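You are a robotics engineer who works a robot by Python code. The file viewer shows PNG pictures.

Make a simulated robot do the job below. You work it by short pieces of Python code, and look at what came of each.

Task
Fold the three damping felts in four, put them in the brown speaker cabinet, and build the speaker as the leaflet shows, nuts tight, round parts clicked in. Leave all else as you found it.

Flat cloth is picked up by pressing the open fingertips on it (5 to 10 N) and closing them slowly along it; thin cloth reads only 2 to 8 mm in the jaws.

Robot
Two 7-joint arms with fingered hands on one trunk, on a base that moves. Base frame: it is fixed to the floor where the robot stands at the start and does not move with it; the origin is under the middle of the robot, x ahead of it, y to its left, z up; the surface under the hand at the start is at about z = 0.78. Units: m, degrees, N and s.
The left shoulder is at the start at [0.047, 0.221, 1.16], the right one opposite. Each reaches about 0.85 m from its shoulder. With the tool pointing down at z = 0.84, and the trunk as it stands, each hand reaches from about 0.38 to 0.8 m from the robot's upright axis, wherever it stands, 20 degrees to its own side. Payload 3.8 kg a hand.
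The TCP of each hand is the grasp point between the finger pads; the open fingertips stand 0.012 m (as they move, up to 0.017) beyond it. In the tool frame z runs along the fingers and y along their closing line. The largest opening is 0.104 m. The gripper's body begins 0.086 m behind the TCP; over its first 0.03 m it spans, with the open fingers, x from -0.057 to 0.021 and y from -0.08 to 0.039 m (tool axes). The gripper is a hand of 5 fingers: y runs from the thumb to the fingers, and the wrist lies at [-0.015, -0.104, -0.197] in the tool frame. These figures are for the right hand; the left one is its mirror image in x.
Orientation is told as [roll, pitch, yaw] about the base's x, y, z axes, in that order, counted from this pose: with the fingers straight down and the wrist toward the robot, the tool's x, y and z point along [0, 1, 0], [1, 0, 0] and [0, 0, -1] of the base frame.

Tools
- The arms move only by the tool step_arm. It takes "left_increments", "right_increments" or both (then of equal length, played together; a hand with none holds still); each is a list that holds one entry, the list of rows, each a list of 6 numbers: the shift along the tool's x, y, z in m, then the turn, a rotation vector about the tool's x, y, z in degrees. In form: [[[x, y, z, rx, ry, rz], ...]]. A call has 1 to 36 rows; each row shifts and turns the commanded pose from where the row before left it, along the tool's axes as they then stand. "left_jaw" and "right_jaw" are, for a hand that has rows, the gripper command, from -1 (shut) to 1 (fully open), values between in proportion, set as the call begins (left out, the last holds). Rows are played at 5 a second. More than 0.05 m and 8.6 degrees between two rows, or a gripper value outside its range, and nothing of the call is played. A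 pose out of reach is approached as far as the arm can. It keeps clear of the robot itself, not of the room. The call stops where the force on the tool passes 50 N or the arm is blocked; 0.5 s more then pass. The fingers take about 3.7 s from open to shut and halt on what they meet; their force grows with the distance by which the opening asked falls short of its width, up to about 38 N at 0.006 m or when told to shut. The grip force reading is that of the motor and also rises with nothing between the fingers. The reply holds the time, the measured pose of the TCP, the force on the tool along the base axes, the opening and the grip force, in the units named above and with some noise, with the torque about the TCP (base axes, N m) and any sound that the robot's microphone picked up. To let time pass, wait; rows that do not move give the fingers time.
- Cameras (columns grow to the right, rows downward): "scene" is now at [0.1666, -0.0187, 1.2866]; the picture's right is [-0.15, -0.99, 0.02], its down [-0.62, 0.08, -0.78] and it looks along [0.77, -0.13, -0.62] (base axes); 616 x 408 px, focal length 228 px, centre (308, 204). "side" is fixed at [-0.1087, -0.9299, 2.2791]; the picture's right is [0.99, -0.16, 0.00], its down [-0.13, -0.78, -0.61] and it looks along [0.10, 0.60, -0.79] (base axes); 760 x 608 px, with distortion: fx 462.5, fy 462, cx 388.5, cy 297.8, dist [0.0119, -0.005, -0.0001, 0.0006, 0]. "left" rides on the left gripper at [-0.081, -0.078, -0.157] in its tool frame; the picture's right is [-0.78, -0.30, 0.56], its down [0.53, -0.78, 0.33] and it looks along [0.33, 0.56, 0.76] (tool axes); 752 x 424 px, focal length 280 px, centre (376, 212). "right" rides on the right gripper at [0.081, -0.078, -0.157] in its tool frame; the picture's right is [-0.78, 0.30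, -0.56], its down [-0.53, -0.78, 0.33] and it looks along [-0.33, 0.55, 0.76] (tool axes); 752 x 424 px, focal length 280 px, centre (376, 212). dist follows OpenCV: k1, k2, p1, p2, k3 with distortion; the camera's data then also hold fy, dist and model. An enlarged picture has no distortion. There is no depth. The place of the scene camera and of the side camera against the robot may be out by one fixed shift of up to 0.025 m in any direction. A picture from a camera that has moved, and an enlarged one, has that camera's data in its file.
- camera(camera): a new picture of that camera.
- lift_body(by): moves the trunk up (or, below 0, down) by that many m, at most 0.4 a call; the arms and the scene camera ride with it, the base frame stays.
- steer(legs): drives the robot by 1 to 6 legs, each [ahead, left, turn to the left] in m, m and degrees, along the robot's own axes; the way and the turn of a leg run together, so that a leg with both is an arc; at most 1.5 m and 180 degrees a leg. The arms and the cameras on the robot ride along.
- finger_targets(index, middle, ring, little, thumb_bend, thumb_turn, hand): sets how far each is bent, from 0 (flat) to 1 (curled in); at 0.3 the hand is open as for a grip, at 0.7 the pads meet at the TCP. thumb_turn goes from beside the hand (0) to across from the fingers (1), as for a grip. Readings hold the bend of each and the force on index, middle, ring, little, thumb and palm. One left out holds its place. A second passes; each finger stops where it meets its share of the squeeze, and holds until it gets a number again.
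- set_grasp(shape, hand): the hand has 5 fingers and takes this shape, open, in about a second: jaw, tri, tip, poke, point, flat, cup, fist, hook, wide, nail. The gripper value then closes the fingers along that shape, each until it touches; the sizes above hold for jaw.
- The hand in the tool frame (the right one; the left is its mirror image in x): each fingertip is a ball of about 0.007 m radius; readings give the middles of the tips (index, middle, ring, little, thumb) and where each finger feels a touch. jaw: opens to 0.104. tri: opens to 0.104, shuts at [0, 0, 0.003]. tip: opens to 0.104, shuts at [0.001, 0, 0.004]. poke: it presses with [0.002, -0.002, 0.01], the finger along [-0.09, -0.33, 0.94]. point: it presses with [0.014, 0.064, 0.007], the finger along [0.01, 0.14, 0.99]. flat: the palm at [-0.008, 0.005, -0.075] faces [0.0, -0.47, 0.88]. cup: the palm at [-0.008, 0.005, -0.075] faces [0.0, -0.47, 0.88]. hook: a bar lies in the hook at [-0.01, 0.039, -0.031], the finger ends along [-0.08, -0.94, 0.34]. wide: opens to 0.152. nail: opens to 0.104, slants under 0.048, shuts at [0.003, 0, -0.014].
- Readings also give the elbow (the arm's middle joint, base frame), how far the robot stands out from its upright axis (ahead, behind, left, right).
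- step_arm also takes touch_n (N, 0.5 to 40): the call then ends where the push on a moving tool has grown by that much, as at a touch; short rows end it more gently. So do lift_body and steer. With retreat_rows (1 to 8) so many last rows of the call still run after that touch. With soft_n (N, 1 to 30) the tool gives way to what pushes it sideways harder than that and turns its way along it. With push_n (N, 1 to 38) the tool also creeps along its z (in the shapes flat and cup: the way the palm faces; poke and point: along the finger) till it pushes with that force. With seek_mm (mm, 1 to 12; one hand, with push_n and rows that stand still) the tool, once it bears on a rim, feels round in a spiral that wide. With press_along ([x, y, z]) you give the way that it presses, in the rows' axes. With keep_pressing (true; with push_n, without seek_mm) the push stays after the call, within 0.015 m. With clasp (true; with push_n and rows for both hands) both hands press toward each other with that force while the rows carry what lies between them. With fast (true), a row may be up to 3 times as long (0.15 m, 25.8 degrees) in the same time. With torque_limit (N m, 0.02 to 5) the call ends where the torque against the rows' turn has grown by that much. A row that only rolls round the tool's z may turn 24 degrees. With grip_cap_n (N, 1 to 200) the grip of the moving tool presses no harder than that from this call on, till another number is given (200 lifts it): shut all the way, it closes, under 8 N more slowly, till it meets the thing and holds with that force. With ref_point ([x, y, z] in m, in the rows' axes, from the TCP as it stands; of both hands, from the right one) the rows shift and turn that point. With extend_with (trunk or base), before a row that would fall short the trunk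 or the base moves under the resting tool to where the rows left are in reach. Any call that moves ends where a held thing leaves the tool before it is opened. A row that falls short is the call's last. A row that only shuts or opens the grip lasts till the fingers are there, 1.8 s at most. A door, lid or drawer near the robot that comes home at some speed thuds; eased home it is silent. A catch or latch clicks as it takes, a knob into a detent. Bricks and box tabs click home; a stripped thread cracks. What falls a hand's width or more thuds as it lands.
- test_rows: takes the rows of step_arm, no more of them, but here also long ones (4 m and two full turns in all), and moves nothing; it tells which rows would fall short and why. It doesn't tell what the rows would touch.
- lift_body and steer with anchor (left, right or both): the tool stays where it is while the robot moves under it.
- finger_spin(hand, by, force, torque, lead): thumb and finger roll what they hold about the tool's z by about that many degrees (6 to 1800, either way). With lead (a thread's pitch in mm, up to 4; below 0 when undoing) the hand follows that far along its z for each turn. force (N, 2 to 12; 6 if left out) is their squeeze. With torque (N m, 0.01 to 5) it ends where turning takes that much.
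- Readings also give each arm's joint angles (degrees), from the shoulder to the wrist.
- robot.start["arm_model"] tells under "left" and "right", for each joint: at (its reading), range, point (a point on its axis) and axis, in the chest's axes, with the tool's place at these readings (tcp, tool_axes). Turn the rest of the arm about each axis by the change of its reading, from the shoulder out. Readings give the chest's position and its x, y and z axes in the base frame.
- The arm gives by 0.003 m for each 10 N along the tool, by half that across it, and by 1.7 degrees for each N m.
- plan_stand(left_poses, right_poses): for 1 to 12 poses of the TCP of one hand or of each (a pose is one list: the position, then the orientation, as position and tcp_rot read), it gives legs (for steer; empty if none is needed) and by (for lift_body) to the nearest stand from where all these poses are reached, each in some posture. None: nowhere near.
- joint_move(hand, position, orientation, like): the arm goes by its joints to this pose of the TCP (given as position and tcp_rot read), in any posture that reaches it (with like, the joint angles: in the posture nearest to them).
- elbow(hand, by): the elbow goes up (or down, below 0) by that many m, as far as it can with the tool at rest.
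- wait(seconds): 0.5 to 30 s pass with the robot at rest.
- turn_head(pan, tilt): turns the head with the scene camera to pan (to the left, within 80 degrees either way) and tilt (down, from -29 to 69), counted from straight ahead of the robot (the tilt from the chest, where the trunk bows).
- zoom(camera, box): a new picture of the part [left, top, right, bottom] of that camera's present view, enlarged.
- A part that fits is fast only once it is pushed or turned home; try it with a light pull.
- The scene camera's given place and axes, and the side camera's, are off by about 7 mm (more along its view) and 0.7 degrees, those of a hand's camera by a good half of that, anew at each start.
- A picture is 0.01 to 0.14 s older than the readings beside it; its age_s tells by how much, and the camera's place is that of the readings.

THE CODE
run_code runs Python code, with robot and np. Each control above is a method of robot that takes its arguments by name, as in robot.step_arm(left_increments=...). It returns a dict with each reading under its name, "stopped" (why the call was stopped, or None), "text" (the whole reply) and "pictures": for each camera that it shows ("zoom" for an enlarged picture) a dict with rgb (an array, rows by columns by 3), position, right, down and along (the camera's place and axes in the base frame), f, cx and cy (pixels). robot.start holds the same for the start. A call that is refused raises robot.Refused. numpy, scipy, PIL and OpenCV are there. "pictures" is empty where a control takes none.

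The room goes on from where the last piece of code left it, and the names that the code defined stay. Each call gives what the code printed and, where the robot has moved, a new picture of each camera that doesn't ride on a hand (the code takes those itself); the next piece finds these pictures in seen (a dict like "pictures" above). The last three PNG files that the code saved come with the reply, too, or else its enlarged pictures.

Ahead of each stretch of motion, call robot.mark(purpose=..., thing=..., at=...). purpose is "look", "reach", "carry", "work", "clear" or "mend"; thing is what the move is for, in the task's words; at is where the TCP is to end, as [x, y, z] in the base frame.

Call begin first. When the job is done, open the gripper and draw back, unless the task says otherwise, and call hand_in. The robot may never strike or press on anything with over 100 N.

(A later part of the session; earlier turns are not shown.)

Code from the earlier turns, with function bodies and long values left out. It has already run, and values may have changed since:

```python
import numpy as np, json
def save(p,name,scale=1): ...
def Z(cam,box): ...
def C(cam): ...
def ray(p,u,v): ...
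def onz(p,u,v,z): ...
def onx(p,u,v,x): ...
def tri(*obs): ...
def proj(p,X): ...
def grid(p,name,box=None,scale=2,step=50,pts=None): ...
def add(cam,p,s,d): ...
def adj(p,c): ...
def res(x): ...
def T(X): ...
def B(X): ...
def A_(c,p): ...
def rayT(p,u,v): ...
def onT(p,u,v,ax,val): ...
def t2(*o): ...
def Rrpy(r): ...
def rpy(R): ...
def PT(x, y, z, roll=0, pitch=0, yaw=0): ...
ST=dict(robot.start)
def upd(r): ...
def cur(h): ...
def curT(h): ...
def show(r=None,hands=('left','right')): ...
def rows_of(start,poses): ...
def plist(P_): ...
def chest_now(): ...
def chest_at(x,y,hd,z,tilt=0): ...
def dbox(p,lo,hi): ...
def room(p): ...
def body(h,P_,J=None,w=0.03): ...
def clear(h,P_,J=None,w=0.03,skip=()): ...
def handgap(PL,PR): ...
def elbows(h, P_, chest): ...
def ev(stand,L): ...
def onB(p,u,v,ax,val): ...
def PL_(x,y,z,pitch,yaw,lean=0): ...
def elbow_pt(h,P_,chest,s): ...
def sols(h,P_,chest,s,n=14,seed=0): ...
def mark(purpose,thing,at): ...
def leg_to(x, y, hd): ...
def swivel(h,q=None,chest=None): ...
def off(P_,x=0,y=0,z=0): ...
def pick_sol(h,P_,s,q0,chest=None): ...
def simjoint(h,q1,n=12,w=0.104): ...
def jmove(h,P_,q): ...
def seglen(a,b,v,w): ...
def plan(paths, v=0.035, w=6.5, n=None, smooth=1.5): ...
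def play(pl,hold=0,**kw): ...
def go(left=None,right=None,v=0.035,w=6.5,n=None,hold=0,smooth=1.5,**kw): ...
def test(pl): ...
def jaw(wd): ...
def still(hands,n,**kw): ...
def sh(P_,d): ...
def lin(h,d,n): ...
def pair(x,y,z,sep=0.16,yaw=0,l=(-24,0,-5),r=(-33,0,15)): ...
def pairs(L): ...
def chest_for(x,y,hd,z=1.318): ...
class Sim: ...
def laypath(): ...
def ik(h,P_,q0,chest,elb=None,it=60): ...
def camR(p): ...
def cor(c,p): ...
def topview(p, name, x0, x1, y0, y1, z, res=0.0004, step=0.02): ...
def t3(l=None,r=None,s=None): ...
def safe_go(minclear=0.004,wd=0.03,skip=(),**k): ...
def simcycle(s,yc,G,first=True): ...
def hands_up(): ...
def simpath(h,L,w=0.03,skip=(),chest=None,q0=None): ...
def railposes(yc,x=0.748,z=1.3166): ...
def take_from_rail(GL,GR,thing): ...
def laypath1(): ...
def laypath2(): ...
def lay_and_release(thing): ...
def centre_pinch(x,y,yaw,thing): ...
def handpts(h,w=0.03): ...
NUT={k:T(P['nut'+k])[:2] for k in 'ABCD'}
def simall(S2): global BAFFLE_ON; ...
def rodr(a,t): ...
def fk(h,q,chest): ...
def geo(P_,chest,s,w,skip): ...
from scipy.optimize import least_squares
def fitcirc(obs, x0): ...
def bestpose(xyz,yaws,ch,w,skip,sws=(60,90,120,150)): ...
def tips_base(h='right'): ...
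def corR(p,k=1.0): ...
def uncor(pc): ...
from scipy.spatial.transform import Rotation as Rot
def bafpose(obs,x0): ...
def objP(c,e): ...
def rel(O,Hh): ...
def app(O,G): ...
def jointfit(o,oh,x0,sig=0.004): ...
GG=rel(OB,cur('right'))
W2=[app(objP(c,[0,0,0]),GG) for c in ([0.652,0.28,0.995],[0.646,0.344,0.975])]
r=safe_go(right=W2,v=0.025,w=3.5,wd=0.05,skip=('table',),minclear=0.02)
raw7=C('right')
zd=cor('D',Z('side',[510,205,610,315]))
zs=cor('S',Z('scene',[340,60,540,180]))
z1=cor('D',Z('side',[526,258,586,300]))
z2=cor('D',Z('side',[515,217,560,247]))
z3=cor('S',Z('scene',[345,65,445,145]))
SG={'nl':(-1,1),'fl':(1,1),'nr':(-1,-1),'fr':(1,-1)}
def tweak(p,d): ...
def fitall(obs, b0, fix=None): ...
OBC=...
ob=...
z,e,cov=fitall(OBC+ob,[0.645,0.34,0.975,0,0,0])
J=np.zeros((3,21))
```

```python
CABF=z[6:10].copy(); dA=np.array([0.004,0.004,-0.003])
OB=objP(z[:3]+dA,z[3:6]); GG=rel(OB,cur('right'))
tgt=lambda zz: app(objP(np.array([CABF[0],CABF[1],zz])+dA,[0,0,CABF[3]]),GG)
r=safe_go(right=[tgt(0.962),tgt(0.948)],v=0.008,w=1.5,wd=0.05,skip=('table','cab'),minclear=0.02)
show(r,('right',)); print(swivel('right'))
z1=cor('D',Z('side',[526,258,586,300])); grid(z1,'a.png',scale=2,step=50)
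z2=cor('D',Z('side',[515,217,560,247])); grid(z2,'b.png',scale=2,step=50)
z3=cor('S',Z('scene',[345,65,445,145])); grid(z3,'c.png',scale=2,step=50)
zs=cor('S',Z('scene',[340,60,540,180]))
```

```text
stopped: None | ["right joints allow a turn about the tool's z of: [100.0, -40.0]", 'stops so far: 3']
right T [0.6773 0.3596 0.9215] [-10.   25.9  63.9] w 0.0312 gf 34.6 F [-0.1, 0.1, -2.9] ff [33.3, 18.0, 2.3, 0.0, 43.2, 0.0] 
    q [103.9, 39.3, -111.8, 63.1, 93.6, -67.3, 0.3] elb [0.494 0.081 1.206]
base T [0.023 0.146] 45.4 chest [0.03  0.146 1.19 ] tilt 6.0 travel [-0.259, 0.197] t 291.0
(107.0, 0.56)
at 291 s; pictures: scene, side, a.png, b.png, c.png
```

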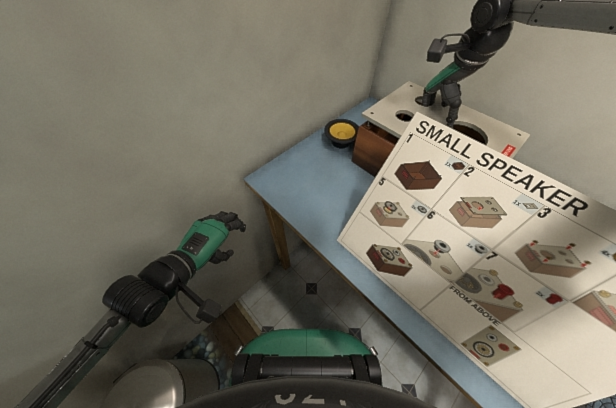

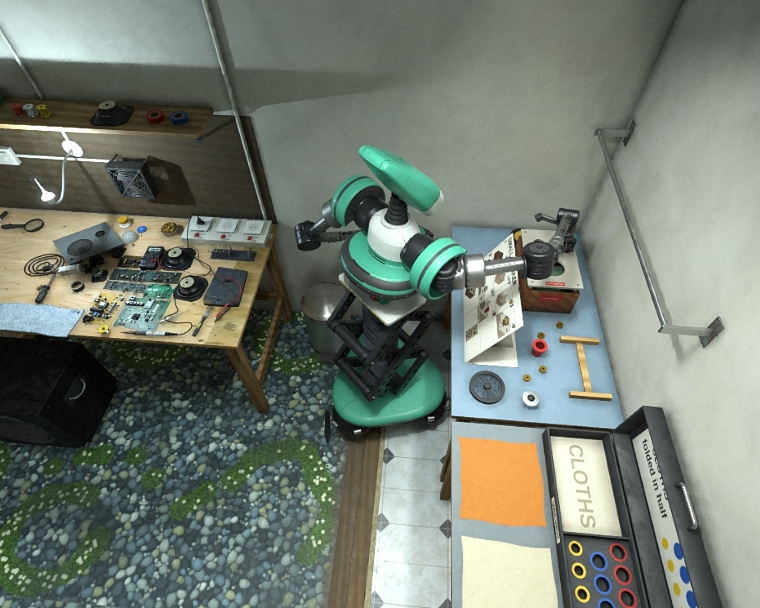

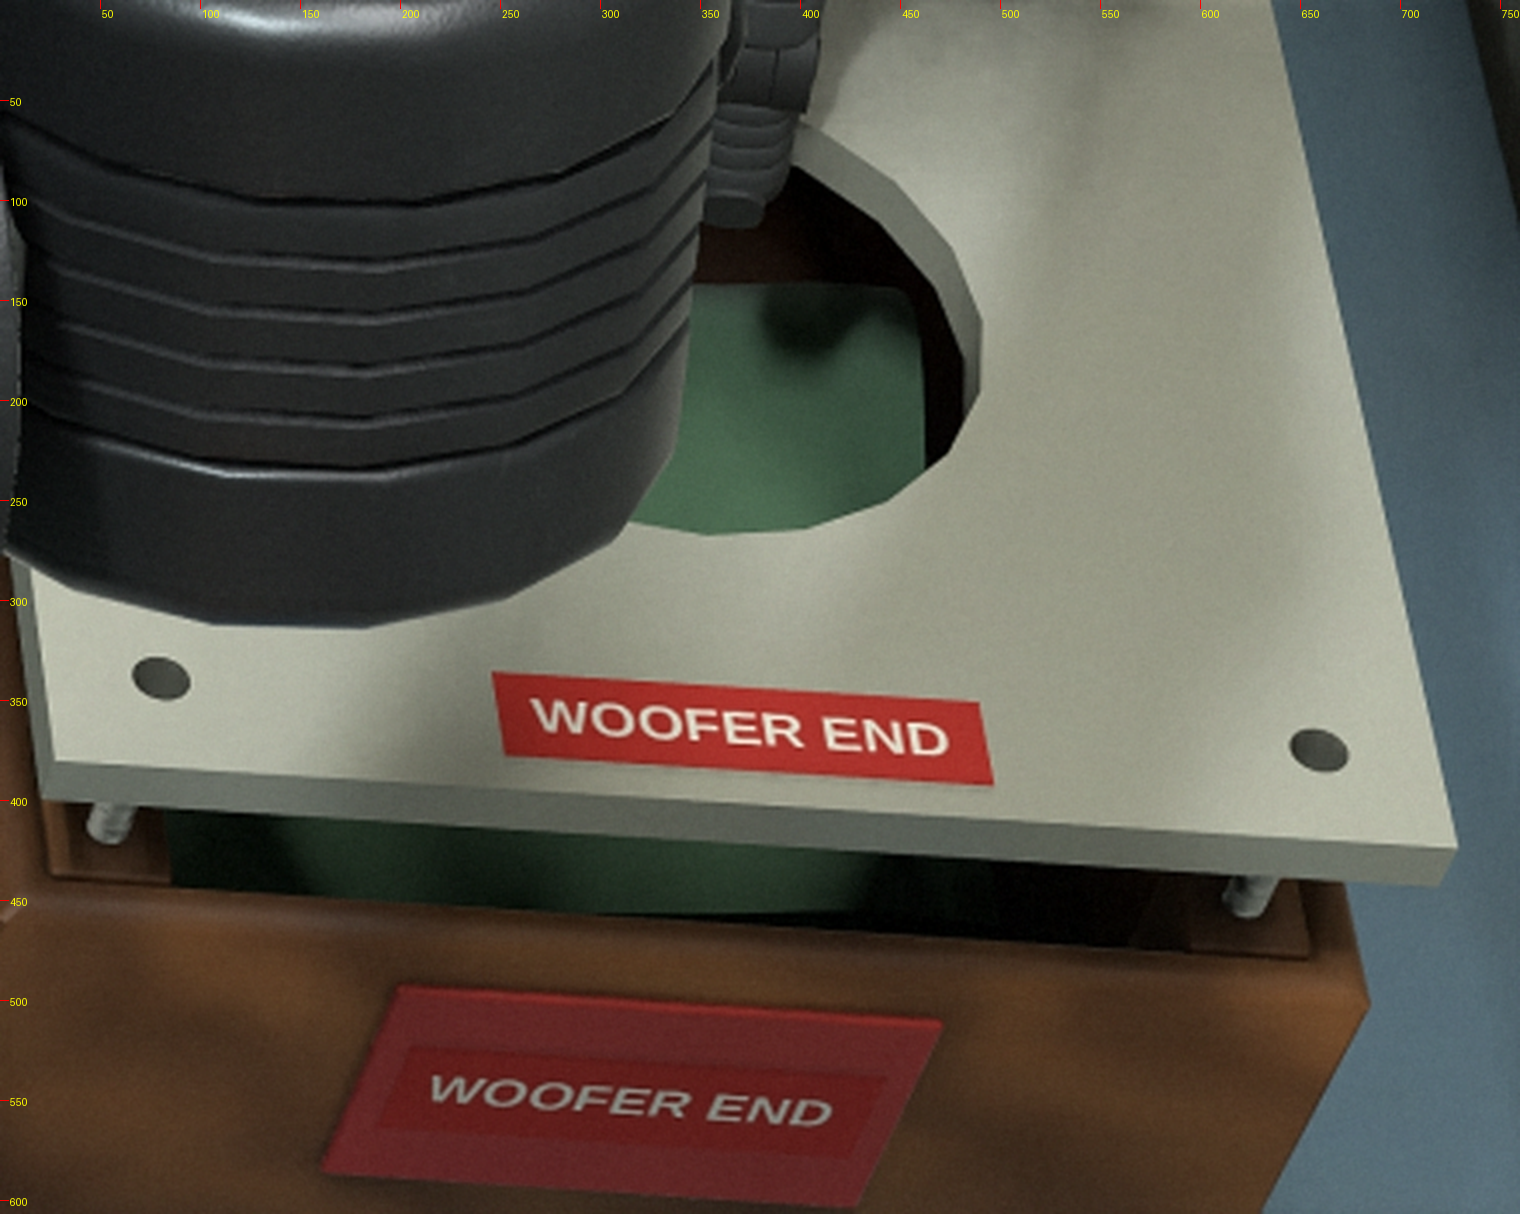

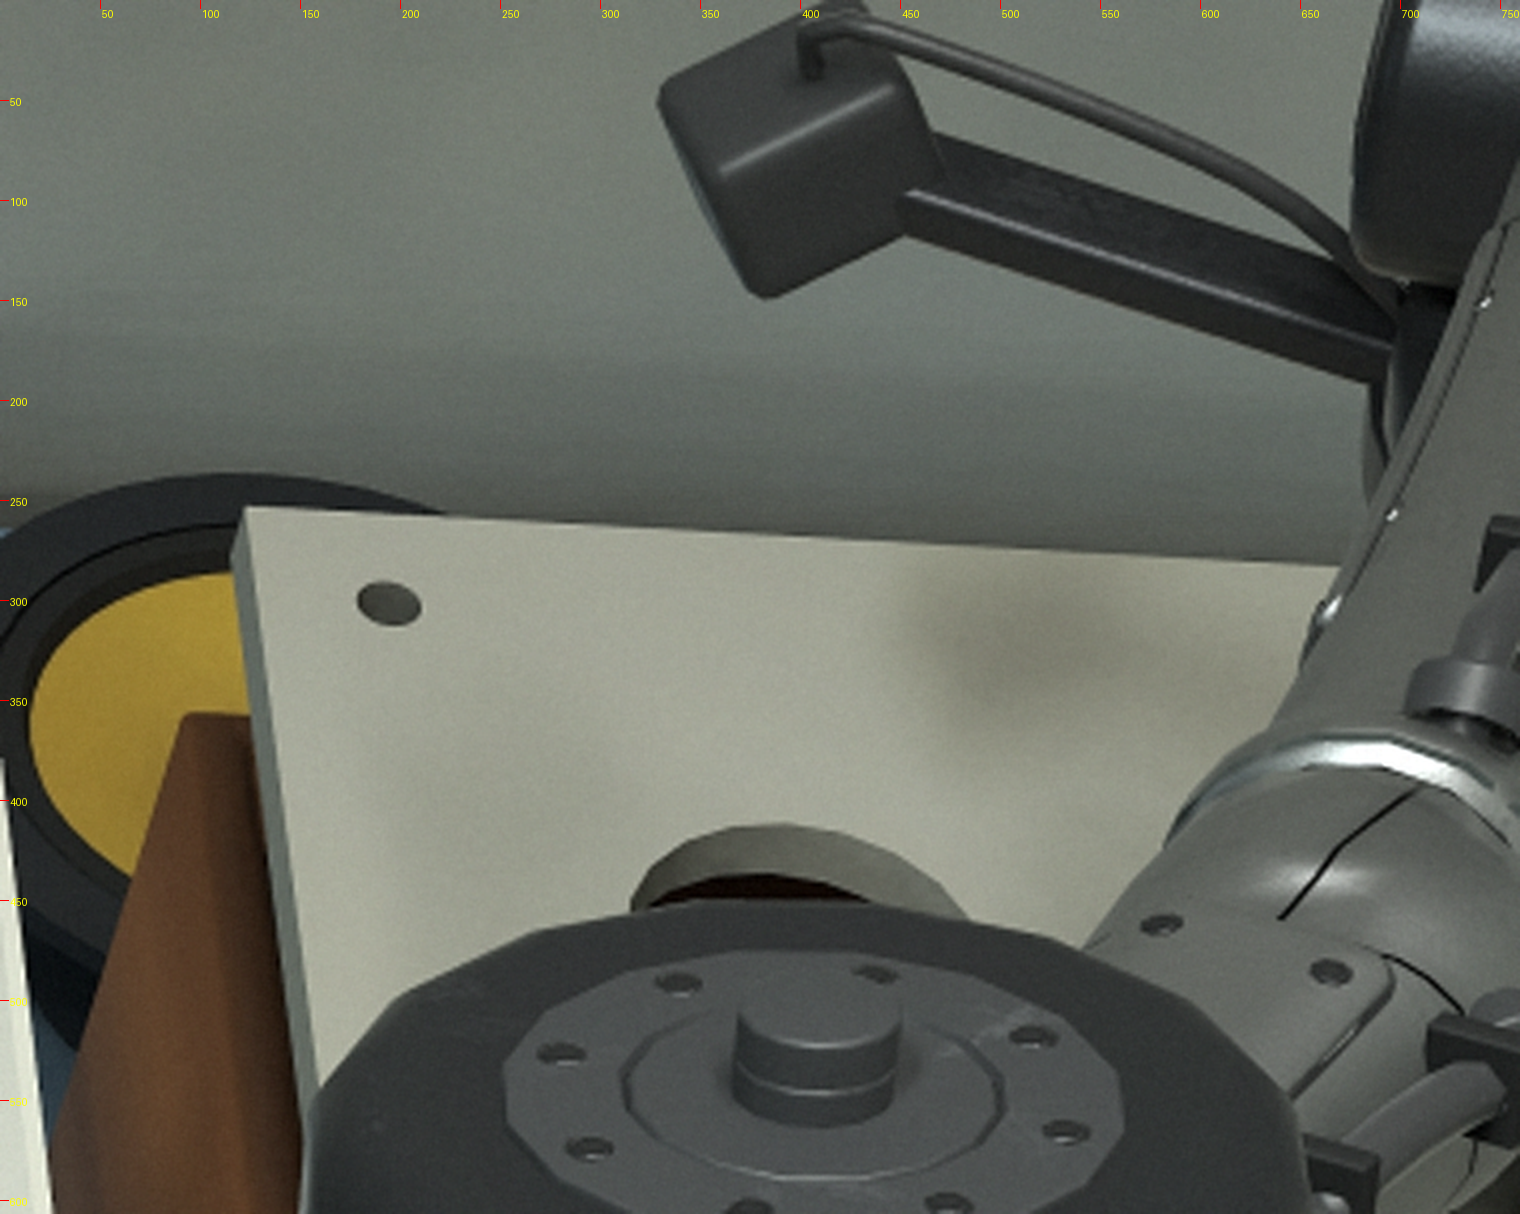

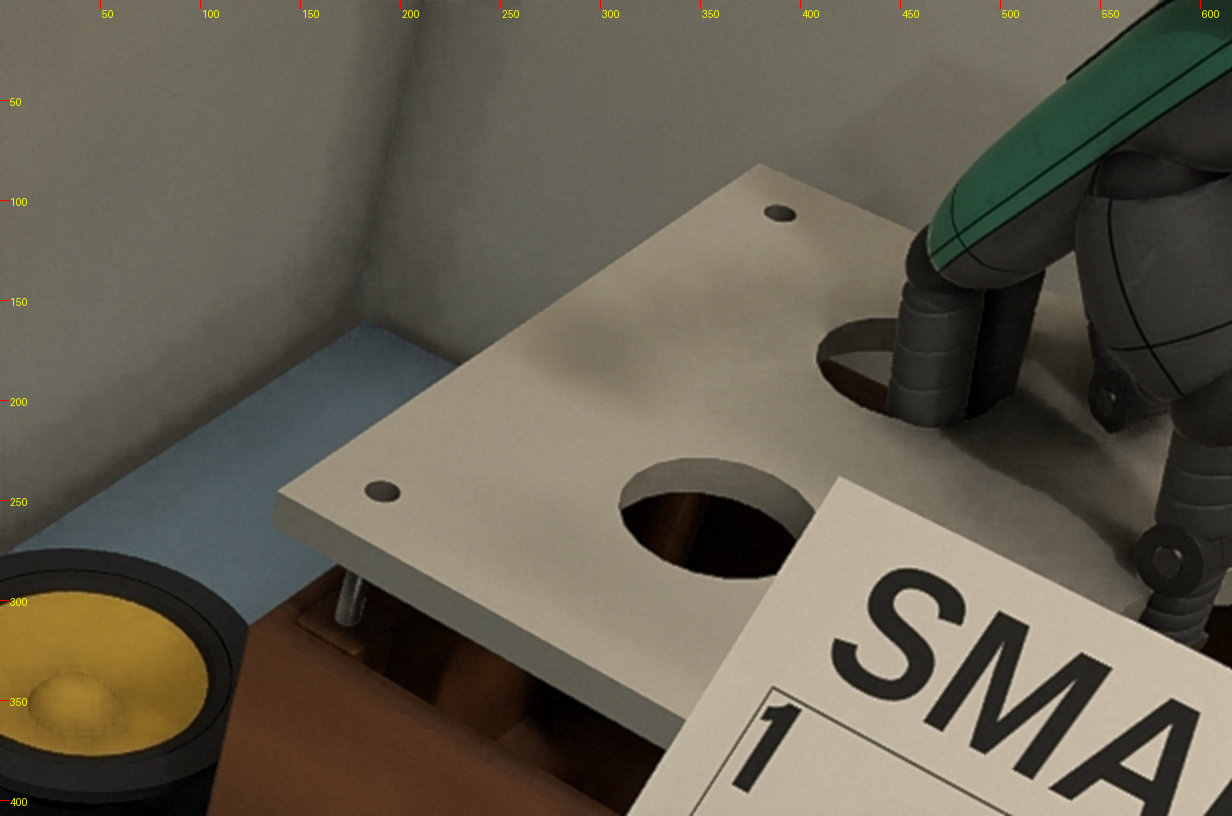

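```python
OBC2=OBC[:5]+[(z3,1,'b','nl',347,618)]+[(OBC[6][0],1,'t','nl',370,542)]
ob=[(z1,0,'h','fr',1319,750),(z1,0,'h','nr',161,678),(z1,0,'c','fr',1458,847),(z1,0,'c','nr',55,760),(z2,0,'h','nl',389,603),(z2,0,'c','nl',245,506),
    (z3,1,'h','nl',382,491),(z3,1,'h','fl',780,213),(z3,1,'c','nl',277,492),(z3,1,'c','fl',760,163)]
z,e,cov=fitall(OBC2+ob,[0.645,0.34,0.948,0,0,0]); print(z[:6],z[6:10],z[10:15],z[15:],e)
print('diff',J@z,np.sqrt(np.diag(J@cov@J.T)))
```

```text
[ 0.6433  0.343   0.9484 -0.1337 -0.146  -0.1918] [0.6429 0.3427 0.9139 0.0131] [0.0821 0.1321 0.099  0.1488 0.0218] [ 0.0019 -0.0019  0.0013 -0.002   0.0002  0.0026] 1.278513790906954
diff [ 0.0004  0.0003 -0.2048] [0.0003 0.0005 0.0942]
at 291 s; pictures: none, as the robot has not moved
```

```python
CABF=z[6:10].copy()
OB=objP(z[:3]+dA,z[3:6]); GG=rel(OB,cur('right'))
r=go(right=[tgt(0.942),tgt(0.919)],v=0.003,w=1.0,touch_n=3.5)
show(r,('right',)); print('baffle top now about',T(cur('right')[0])[2]-T(tgt(0.9)[0])[2]+0.9,ST['right_wrist_torque'])
z1=cor('D',Z('side',[526,258,586,300])); save(z1,'a.png',1)
z2=cor('D',Z('side',[515,217,560,247])); save(z2,'b.png',1)
z3=cor('S',Z('scene',[345,65,445,145])); save(z3,'c.png',2)
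```

```text
stopped: stopped in row 12 (right hand): the force on the tool changed by as much as was asked; the commanded pose now lies on the row's line, as far along as the tool got | ["right joints allow a turn about the tool's z of: [100.0, -30.0]", 'stops so far: 3', "stopped in row 12 (right hand): the force on the tool changed by as much as was asked; the commanded pose now lies on the row's line, as far along as the tool got"]
right T [0.6763 0.3589 0.8942] [-9.8 25.9 64.2] w 0.0312 gf 35.0 F [-0.1, 0.0, -2.9] ff [33.2, 18.0, 1.7, 0.1, 42.9, 0.1] 
    q [100.8, 39.0, -111.5, 62.3, 92.6, -64.8, 0.3] elb [0.495 0.084 1.193]
base T [0.023 0.146] 45.4 chest [0.03  0.146 1.19 ] tilt 6.0 travel [-0.259, 0.197] t 294.0
baffle top now about 0.9211915977484163 [-0.06, -0.03, 0.01]
at 294 s; pictures: scene, side, a.png, b.png, c.png
```

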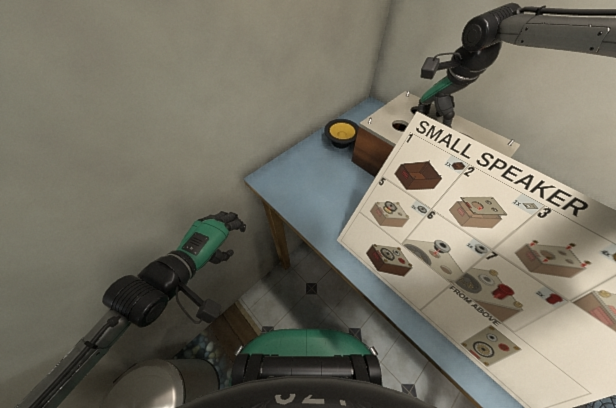

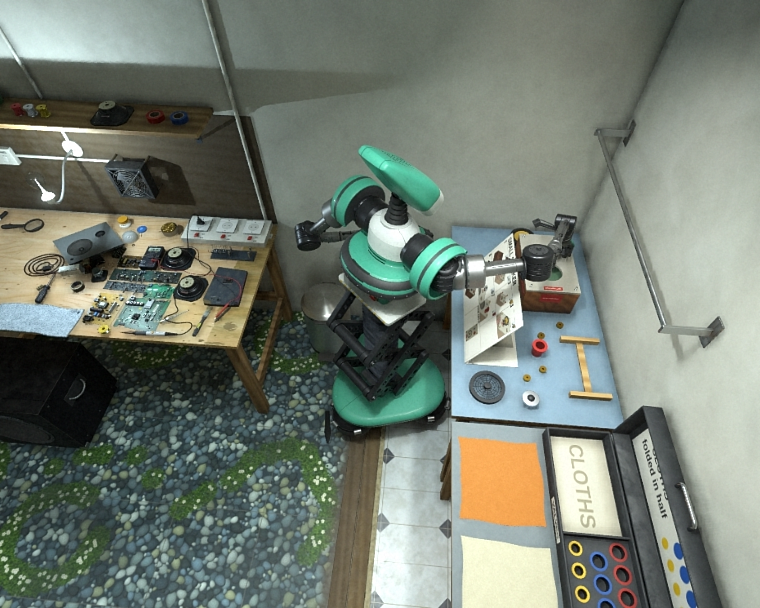

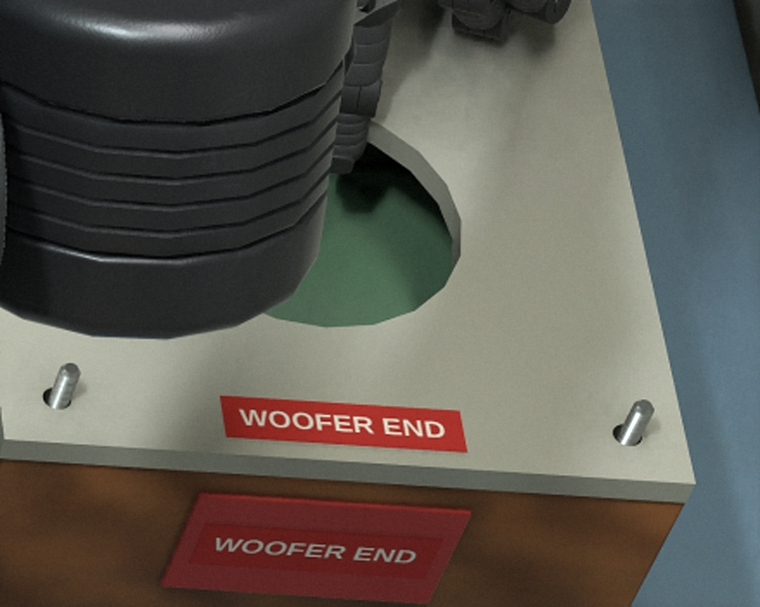

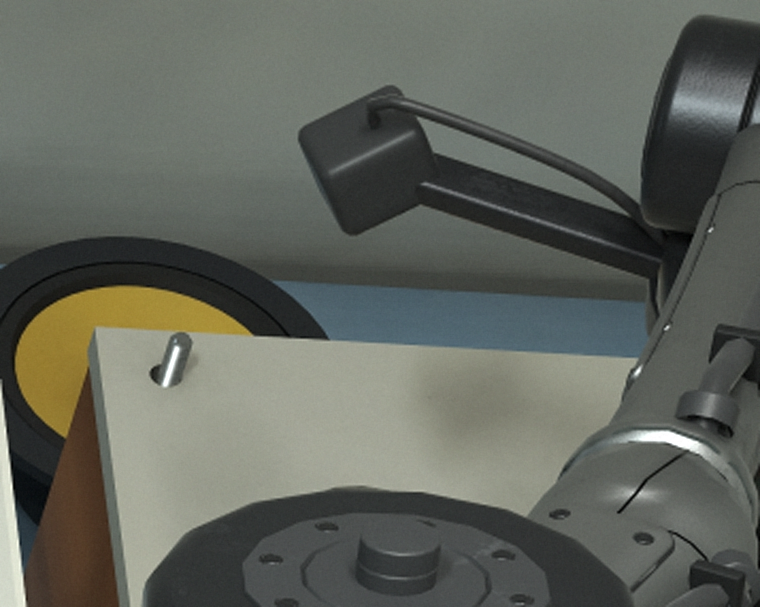

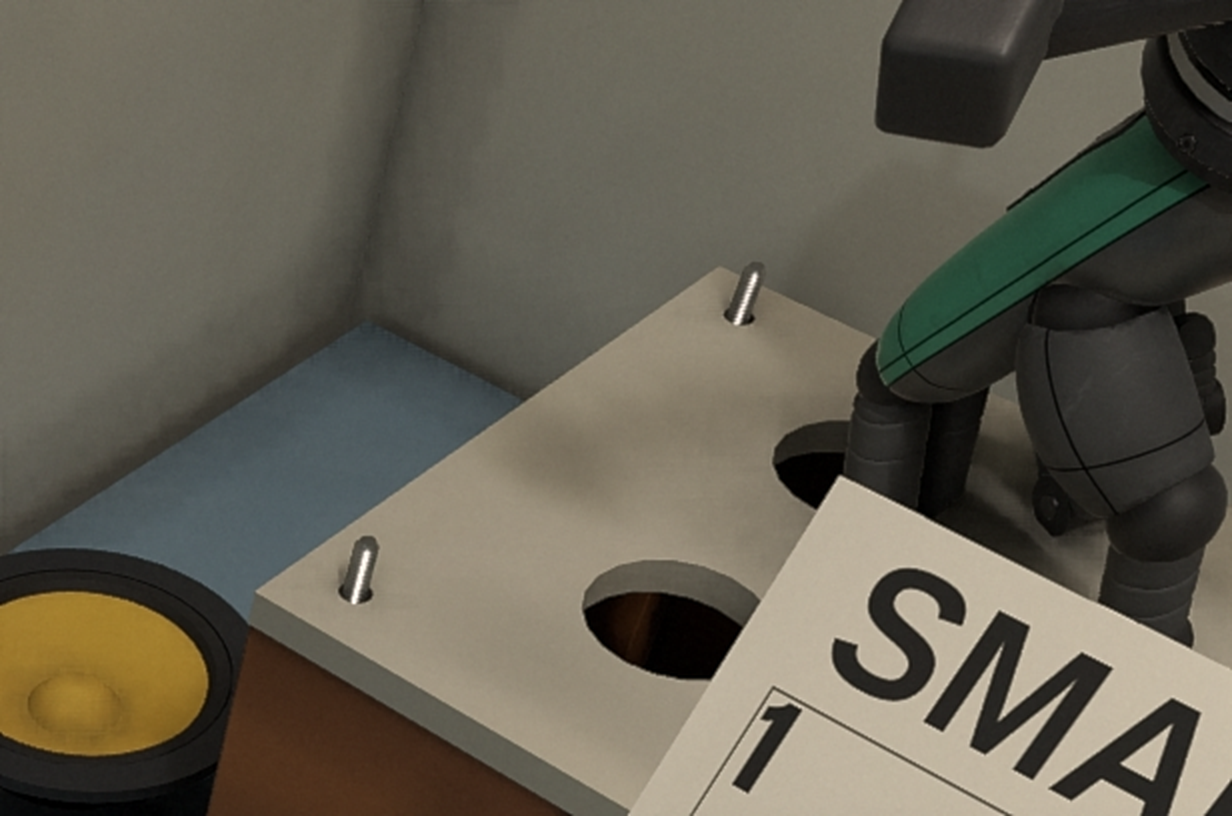

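```python
Pc=cur('right'); OBn=(Pc[0]-(Pc[1]@GG[1].T)@GG[0],Pc[1]@GG[1].T)
hole=np.array([0.0452,0.0733,0])
def inb(X): return OBn[1].T@(X-OBn[0])-hole
for nm,t in [('idx',(0.007,0.021,0.002)),('mid',(-0.0085,0.0164,0)),('idx touch',(0.0124,0.0339,-0.0333)),('mid touch',(-0.0115,0.0429,-0.0336)),
             ('idx open',(0.0085,0.058,0.003)),('mid open',(-0.0075,0.058,0.004)),('idx kn open',(0.010,0.055,-0.033)),('mid kn open',(-0.009,0.065,-0.033)),('thumb open',(0,-0.06,0.002))]:
    print(nm,inb(off(Pc,*t)[0]).round(4))
zn=cor('D',Z('side',[515,318,565,392])); save(zn,'a.png',2)
zn2=cor('D',Z('side',[520,362,552,386])); save(zn2,'b.png',1)
```

```text
idx [-0.0135 -0.0419 -0.036 ]
mid [-0.001  -0.0503 -0.0298]
idx touch [-0.0123 -0.0132 -0.0111]
mid touch [ 0.0133 -0.0144 -0.0111]
idx open [-0.0005 -0.0118 -0.0532]
mid open [ 0.0142 -0.018  -0.0517]
idx kn open [-0.0018  0.0029 -0.0202]
mid kn open [ 0.0196  0.0041 -0.0217]
thumb open [-0.0388 -0.11    0.0004]
at 294 s; pictures: a.png, b.png
```

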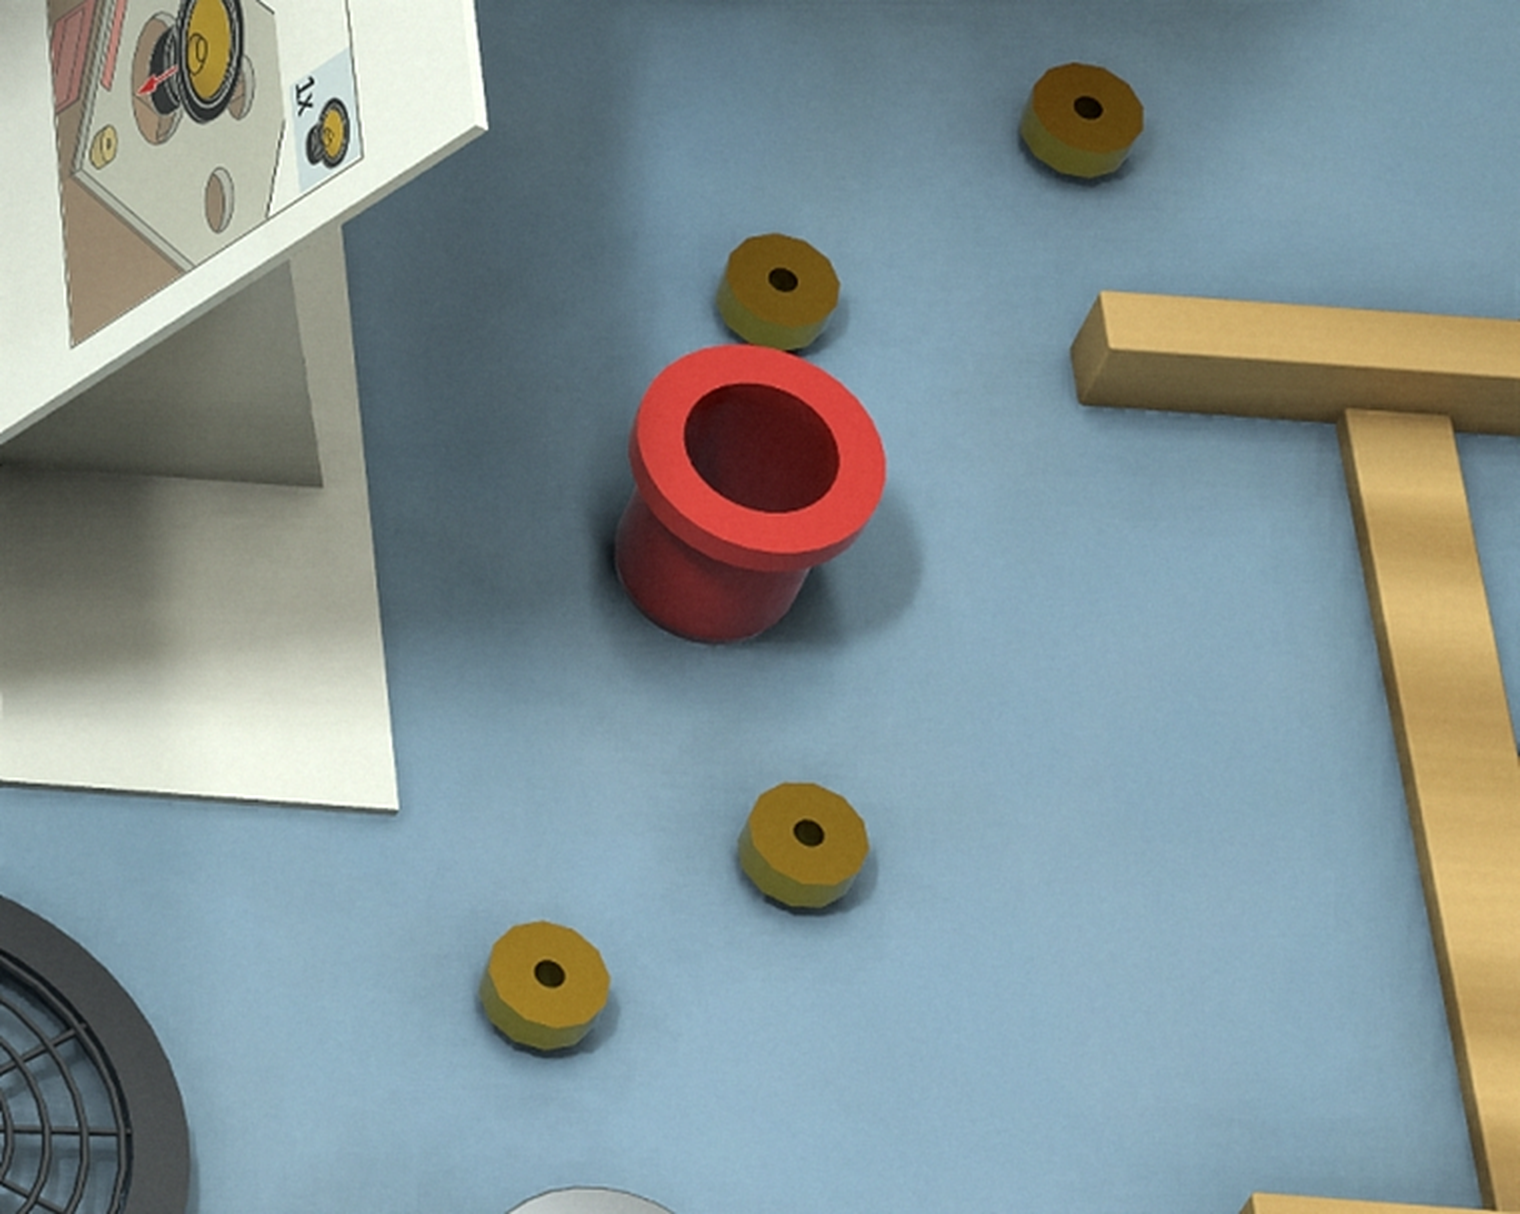

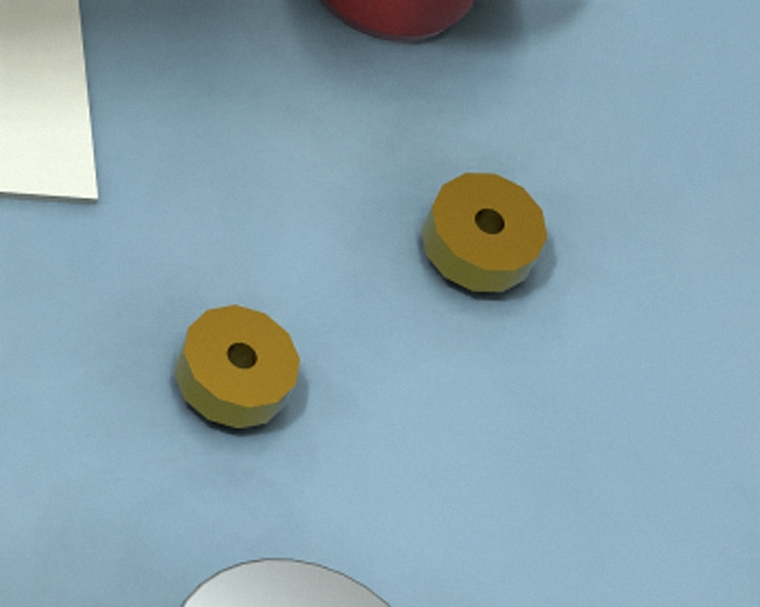

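```python
Pc=cur('right')
mark('clear','baffle',sh(Pc,[-0.007,0.018,0.09])[0])
r=go(right=[sh(Pc,[-0.004,0.002,0.003])],n=11,right_jaw=jaw(0.102)); show(r,('right',)); print(ST['right_fingertips'])
assert not r['stopped']
r=go(right=[sh(Pc,[-0.007,0.010,0.025]),sh(Pc,[-0.007,0.018,0.05]),sh(Pc,[-0.007,0.018,0.085])],v=0.010); show(r,('right',))
BAFFLE_ON=True
z1=cor('D',Z('side',[510,215,600,310])); save(z1,'a.png',1)
z3=cor('S',Z('scene',[340,60,540,180])); save(z3,'c.png',2)
raw8=C('right'); save(raw8,'b.png',1)
```

```text
stopped: None | ["right joints allow a turn about the tool's z of: [100.0, -40.0]", 'stops so far: 3']
right T [0.6729 0.3616 0.8986] [-9.9 25.7 64.1] w 0.1018 gf 0.0 F [1.1, 0.7, 2.0] ff [2.5, 0.2, 2.7, 0.0, 0.1, 0.0] 
    q [101.2, 39.1, -111.3, 63.1, 92.3, -65.1, 1.1] elb [0.494 0.084 1.195]
base T [0.023 0.146] 45.4 chest [0.029 0.146 1.19 ] tilt 6.0 travel [-0.259, 0.197] t 298.1
[[0.0079, 0.0575, 0.0028], [-0.0084, 0.0581, 0.0039], [-0.0249, -0.0066, -0.0551], [-0.0358, -0.0094, -0.0606], [-0.0002, -0.0592, 0.0025]]
stopped: None | ["right joints allow a turn about the tool's z of: [100.0, -30.0]", 'stops so far: 3']
right T [0.6694 0.3764 0.978 ] [-9.7 25.8 64.4] w 0.1015 gf 0.1 F [-0.1, 0.0, 0.0] ff [0.0, 0.0, 0.0, 0.0, 0.0, 0.0] 
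    q [106.8, 37.4, -107.0, 61.4, 93.4, -74.4, -0.3] elb [0.49  0.091 1.222]
base T [0.023 0.146] 45.4 chest [0.029 0.146 1.19 ] tilt 6.0 travel [-0.259, 0.197] t 300.7
at 301 s; pictures: scene, side, a.png, c.png, b.png
```

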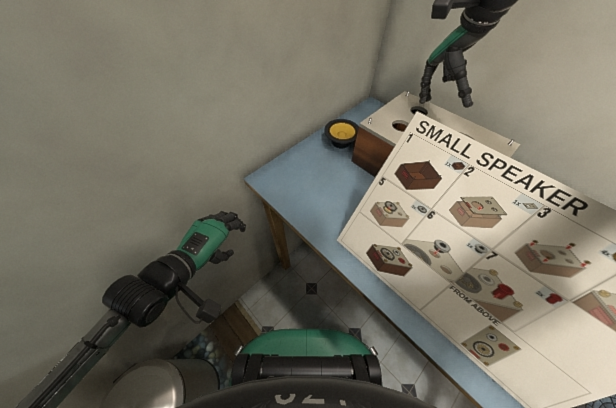

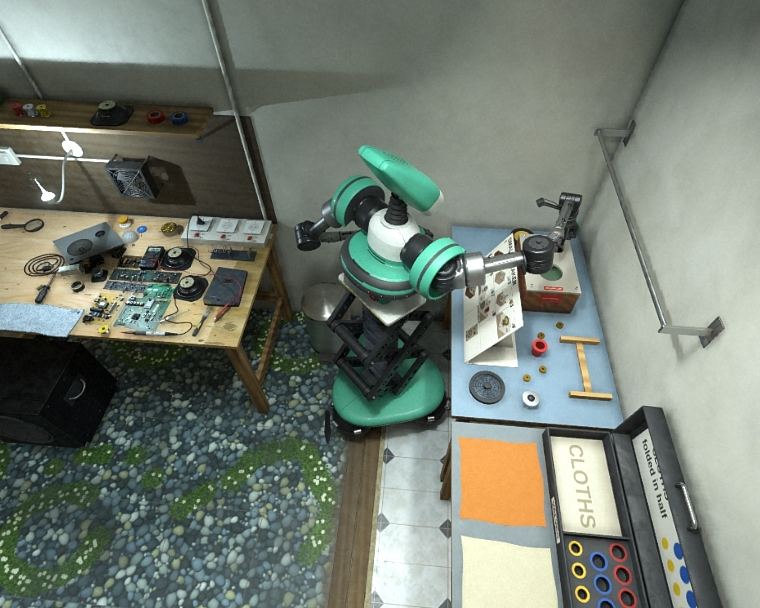

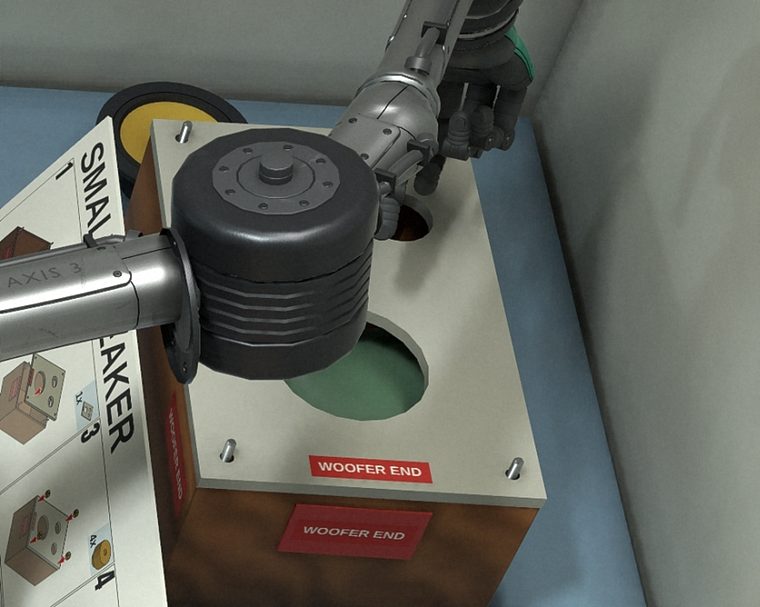

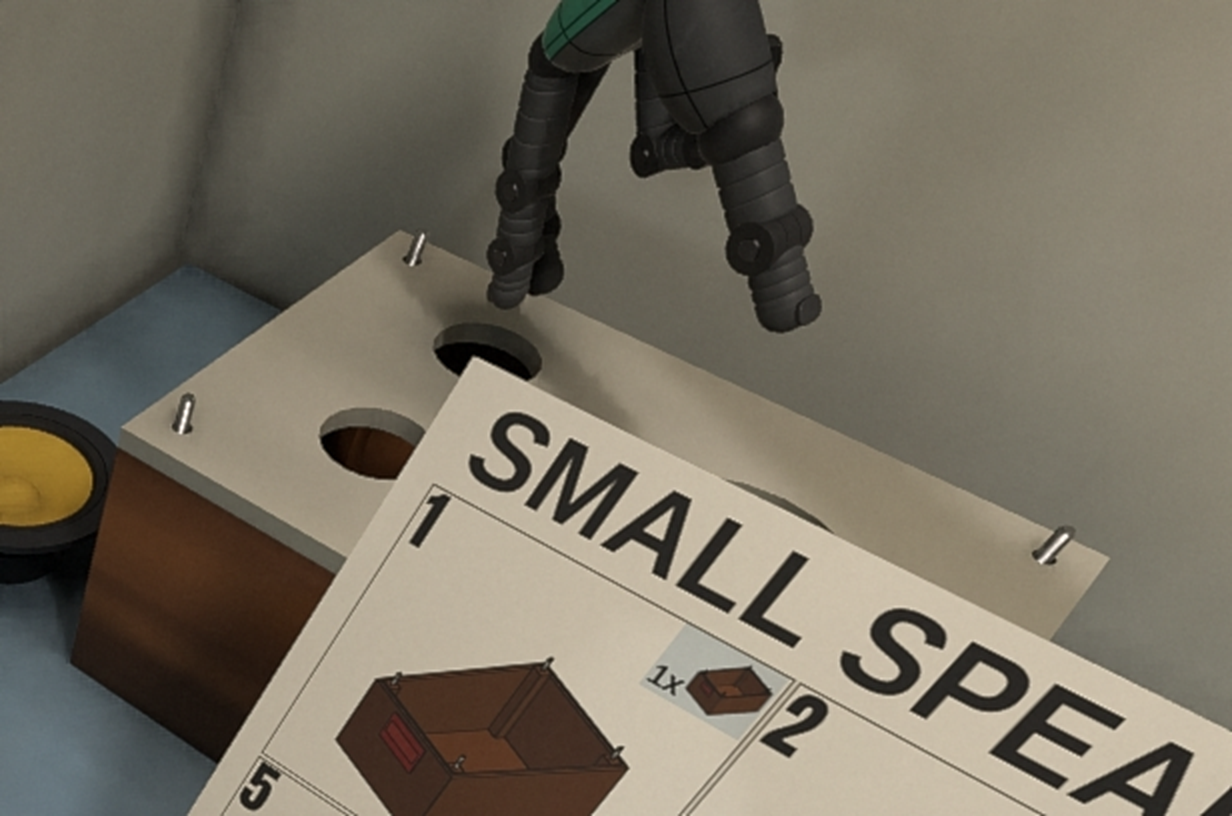

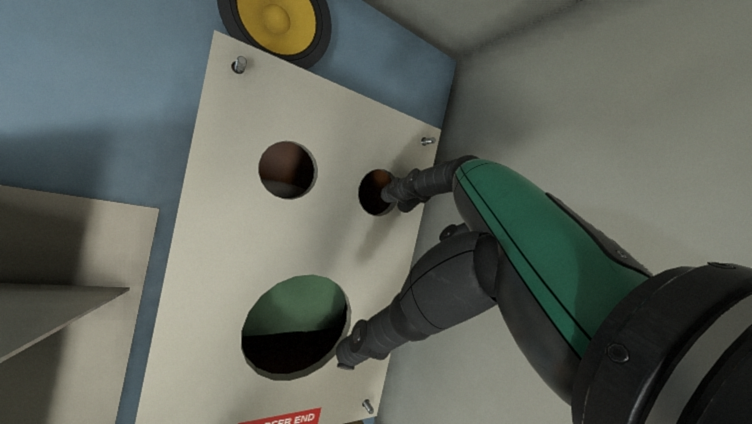

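```python
ST_={k:(CABF[0]+SG[k][0]*0.0821,CABF[1]+SG[k][1]*0.1321) for k in SG}; print(ST_)
dN=np.array([0.006,0.005])
def to_nut(n,yw,z=0.80,via=None):
    x,y=NUT[n]+dN; c=curT('right')
    ym=(c[5]+yw)/2
    return [PT((c[0]+x)/2+0.01,min(0.17,c[1]-0.03),0.995,0,0,ym),PT(x,min(y,0.11),0.93,0,0,yw),PT(x,y,0.86,0,0,yw),PT(x,y,z,0,0,yw)]
def to_stud(n,k,yw0,yw,z=0.93):
    x,y=NUT[n]+dN; sx,sy=ST_[k]
    return [PT(x,y,0.86,0,0,yw0),PT(x+0.01,min(y+0.03,0.125),0.955,0,0,yw0),PT((x+sx)/2,max(0.17,(y+sy)/2),0.995,0,0,(yw0+yw)/2),PT(sx,sy,0.975,0,0,yw),PT(sx,sy,z,0,0,yw)]
with Sim() as s:
    for n,y0,k,y1 in (('C',75,'fr',70),('B',85,'nr',105),('D',65,'nl',65),('A',40,'fl',40)):
        s.go('to '+n,{'right':to_nut(n,y0)},w=0.045,skip=('table',))
        s.go('to '+k,{'right':to_stud(n,k,y0,y1)},w=0.03,skip=('table','cab'))
        sx,sy=ST_[k]; s.go('up',{'right':[PT(sx,sy,0.985,0,0,y1)]},w=0.04,skip=('table','cab'))
```

```text
{'nl': (np.float64(0.5608063120902862), np.float64(0.4748223545717447)), 'fl': (np.float64(0.7250063120902861), np.float64(0.4748223545717447)), 'nr': (np.float64(0.5608063120902862), np.float64(0.21062235457174472)), 'fr': (np.float64(0.7250063120902861), np.float64(0.21062235457174472))}
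   to C r (0.033, 'leaf', 19) row 15 / 19 err 0.0001 [ 121  128 -128   95  108  -56  -71] (88.9, 0.462, 0.063)
   to fr r (0.028, 'leaf', 19) row 3 / 16 err 0.0 [ 107   80 -111   85  109  -45  -28] (98.4, 0.497, -0.121)
   up r (0.07, 'wallB', 10) row 0 / 4 err 0.0001 [ 110   81 -106   86  106  -54  -25] (92.5, 0.493, -0.122)
   to B r (0.022, 'leaf', 19) row 7 / 11 err 0.0002 [ 119  104 -138   98  116  -41  -64] (102.1, 0.451, -0.135)
   to nr r (0.023, 'leaf', 19) row 11 / 12 err 0.0 [ 124   92 -126  111  113  -56  -50] (93.2, 0.4, -0.169)
   up r (0.03, 'leaf', 19) row 0 / 4 err 0.0001 [ 128   93 -121  112  114  -64  -45] (87.9, 0.396, -0.17)
   to D r (0.032, 'leaf', 14) row 9 / 17 err 0.0001 [ 108  141 -123  106  109  -48  -68] (95.9, 0.419, -0.177)
   to nl r (0.032, 'leaf', 14) row 6 / 24 err 0.0002 [ 89  46 -89  92  65 -54  33] (88.6, 0.474, 0.046)
   up r (0.044, 'leaf', 20) row 0 / 4 err 0.0001 [ 92  46 -84  93  69 -60  31] (85.7, 0.471, 0.046)
   to A r (0.017, 'cab', 0) row 15 / 18 err 0.0 [  79   89 -104   98   61  -26   35] (109.2, 0.45, 0.034)
   to fl r (0.029, 'leaf', 23) row 0 / 18 err 0.0001 [ 87  34 -83  55  64 -55  33] (84.3, 0.578, 0.109)
   up r (0.035, 'leaf', 20) row 0 / 4 err 0.0001 [ 91  34 -81  56  65 -61  31] (81.8, 0.576, 0.108)
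at 301 s; pictures: none, as the robot has not moved
```

```python
mark('reach','nut',B([*(NUT['C']+dN),0.797]))
r=upd(robot.set_grasp(shape='tip',hand='right')); print(r['stopped'])
Wn=to_nut('C',72,0.835)
r=safe_go(right=Wn[:2]+[Wn[3]],v=0.04,wd=0.06,skip=('table',),minclear=0.015,right_jaw=jaw(0.046),grip_cap_n=10)
show(r,('right',)); print(swivel('right'),ST['right_fingertips'])
def tipsB(): 
    Pc=cur('right'); return [off(Pc,*t)[0] for t in ST['right_fingertips']]
rawA=C('right'); tp=tipsB()
zr=corR(Z('right',[260,180,460,340])); grid(zr,'a.png',scale=2,step=50,pts=[tp[0],tp[4]])
zd=cor('D',Z('side',[515,340,575,390])); grid(zd,'b.png',scale=1,step=50,pts=[tp[0],tp[4]])
save(rawA,'c.png',1)
```

```text
None
stopped: None | ["right joints allow a turn about the tool's z of: [190.0, -130.0]", 'stops so far: 3']
right T [ 0.6095 -0.0622  0.8352] [ 0.  -0.2 71.7] w 0.0452 gf 0.1 F [0.1, 0.1, 0.0] ff [0.0, 0.0, 0.0, 0.0, 0.1, 0.0] 
    q [118.2, 129.4, -121.6, 99.6, 106.8, -57.8, -63.5] elb [ 0.275 -0.251  1.106]
base T [0.023 0.146] 45.4 chest [0.029 0.146 1.19 ] tilt 6.0 travel [-0.259, 0.197] t 305.9
(87.0, 0.446) [[-0.0001, 0.0294, 0.0036], [-0.0092, -0.0036, -0.0464], [-0.0249, -0.0066, -0.0551], [-0.0378, -0.0088, -0.0609], [-0.0001, -0.0306, 0.0035]]
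at 306 s; pictures: scene, side, a.png, b.png, c.png
```

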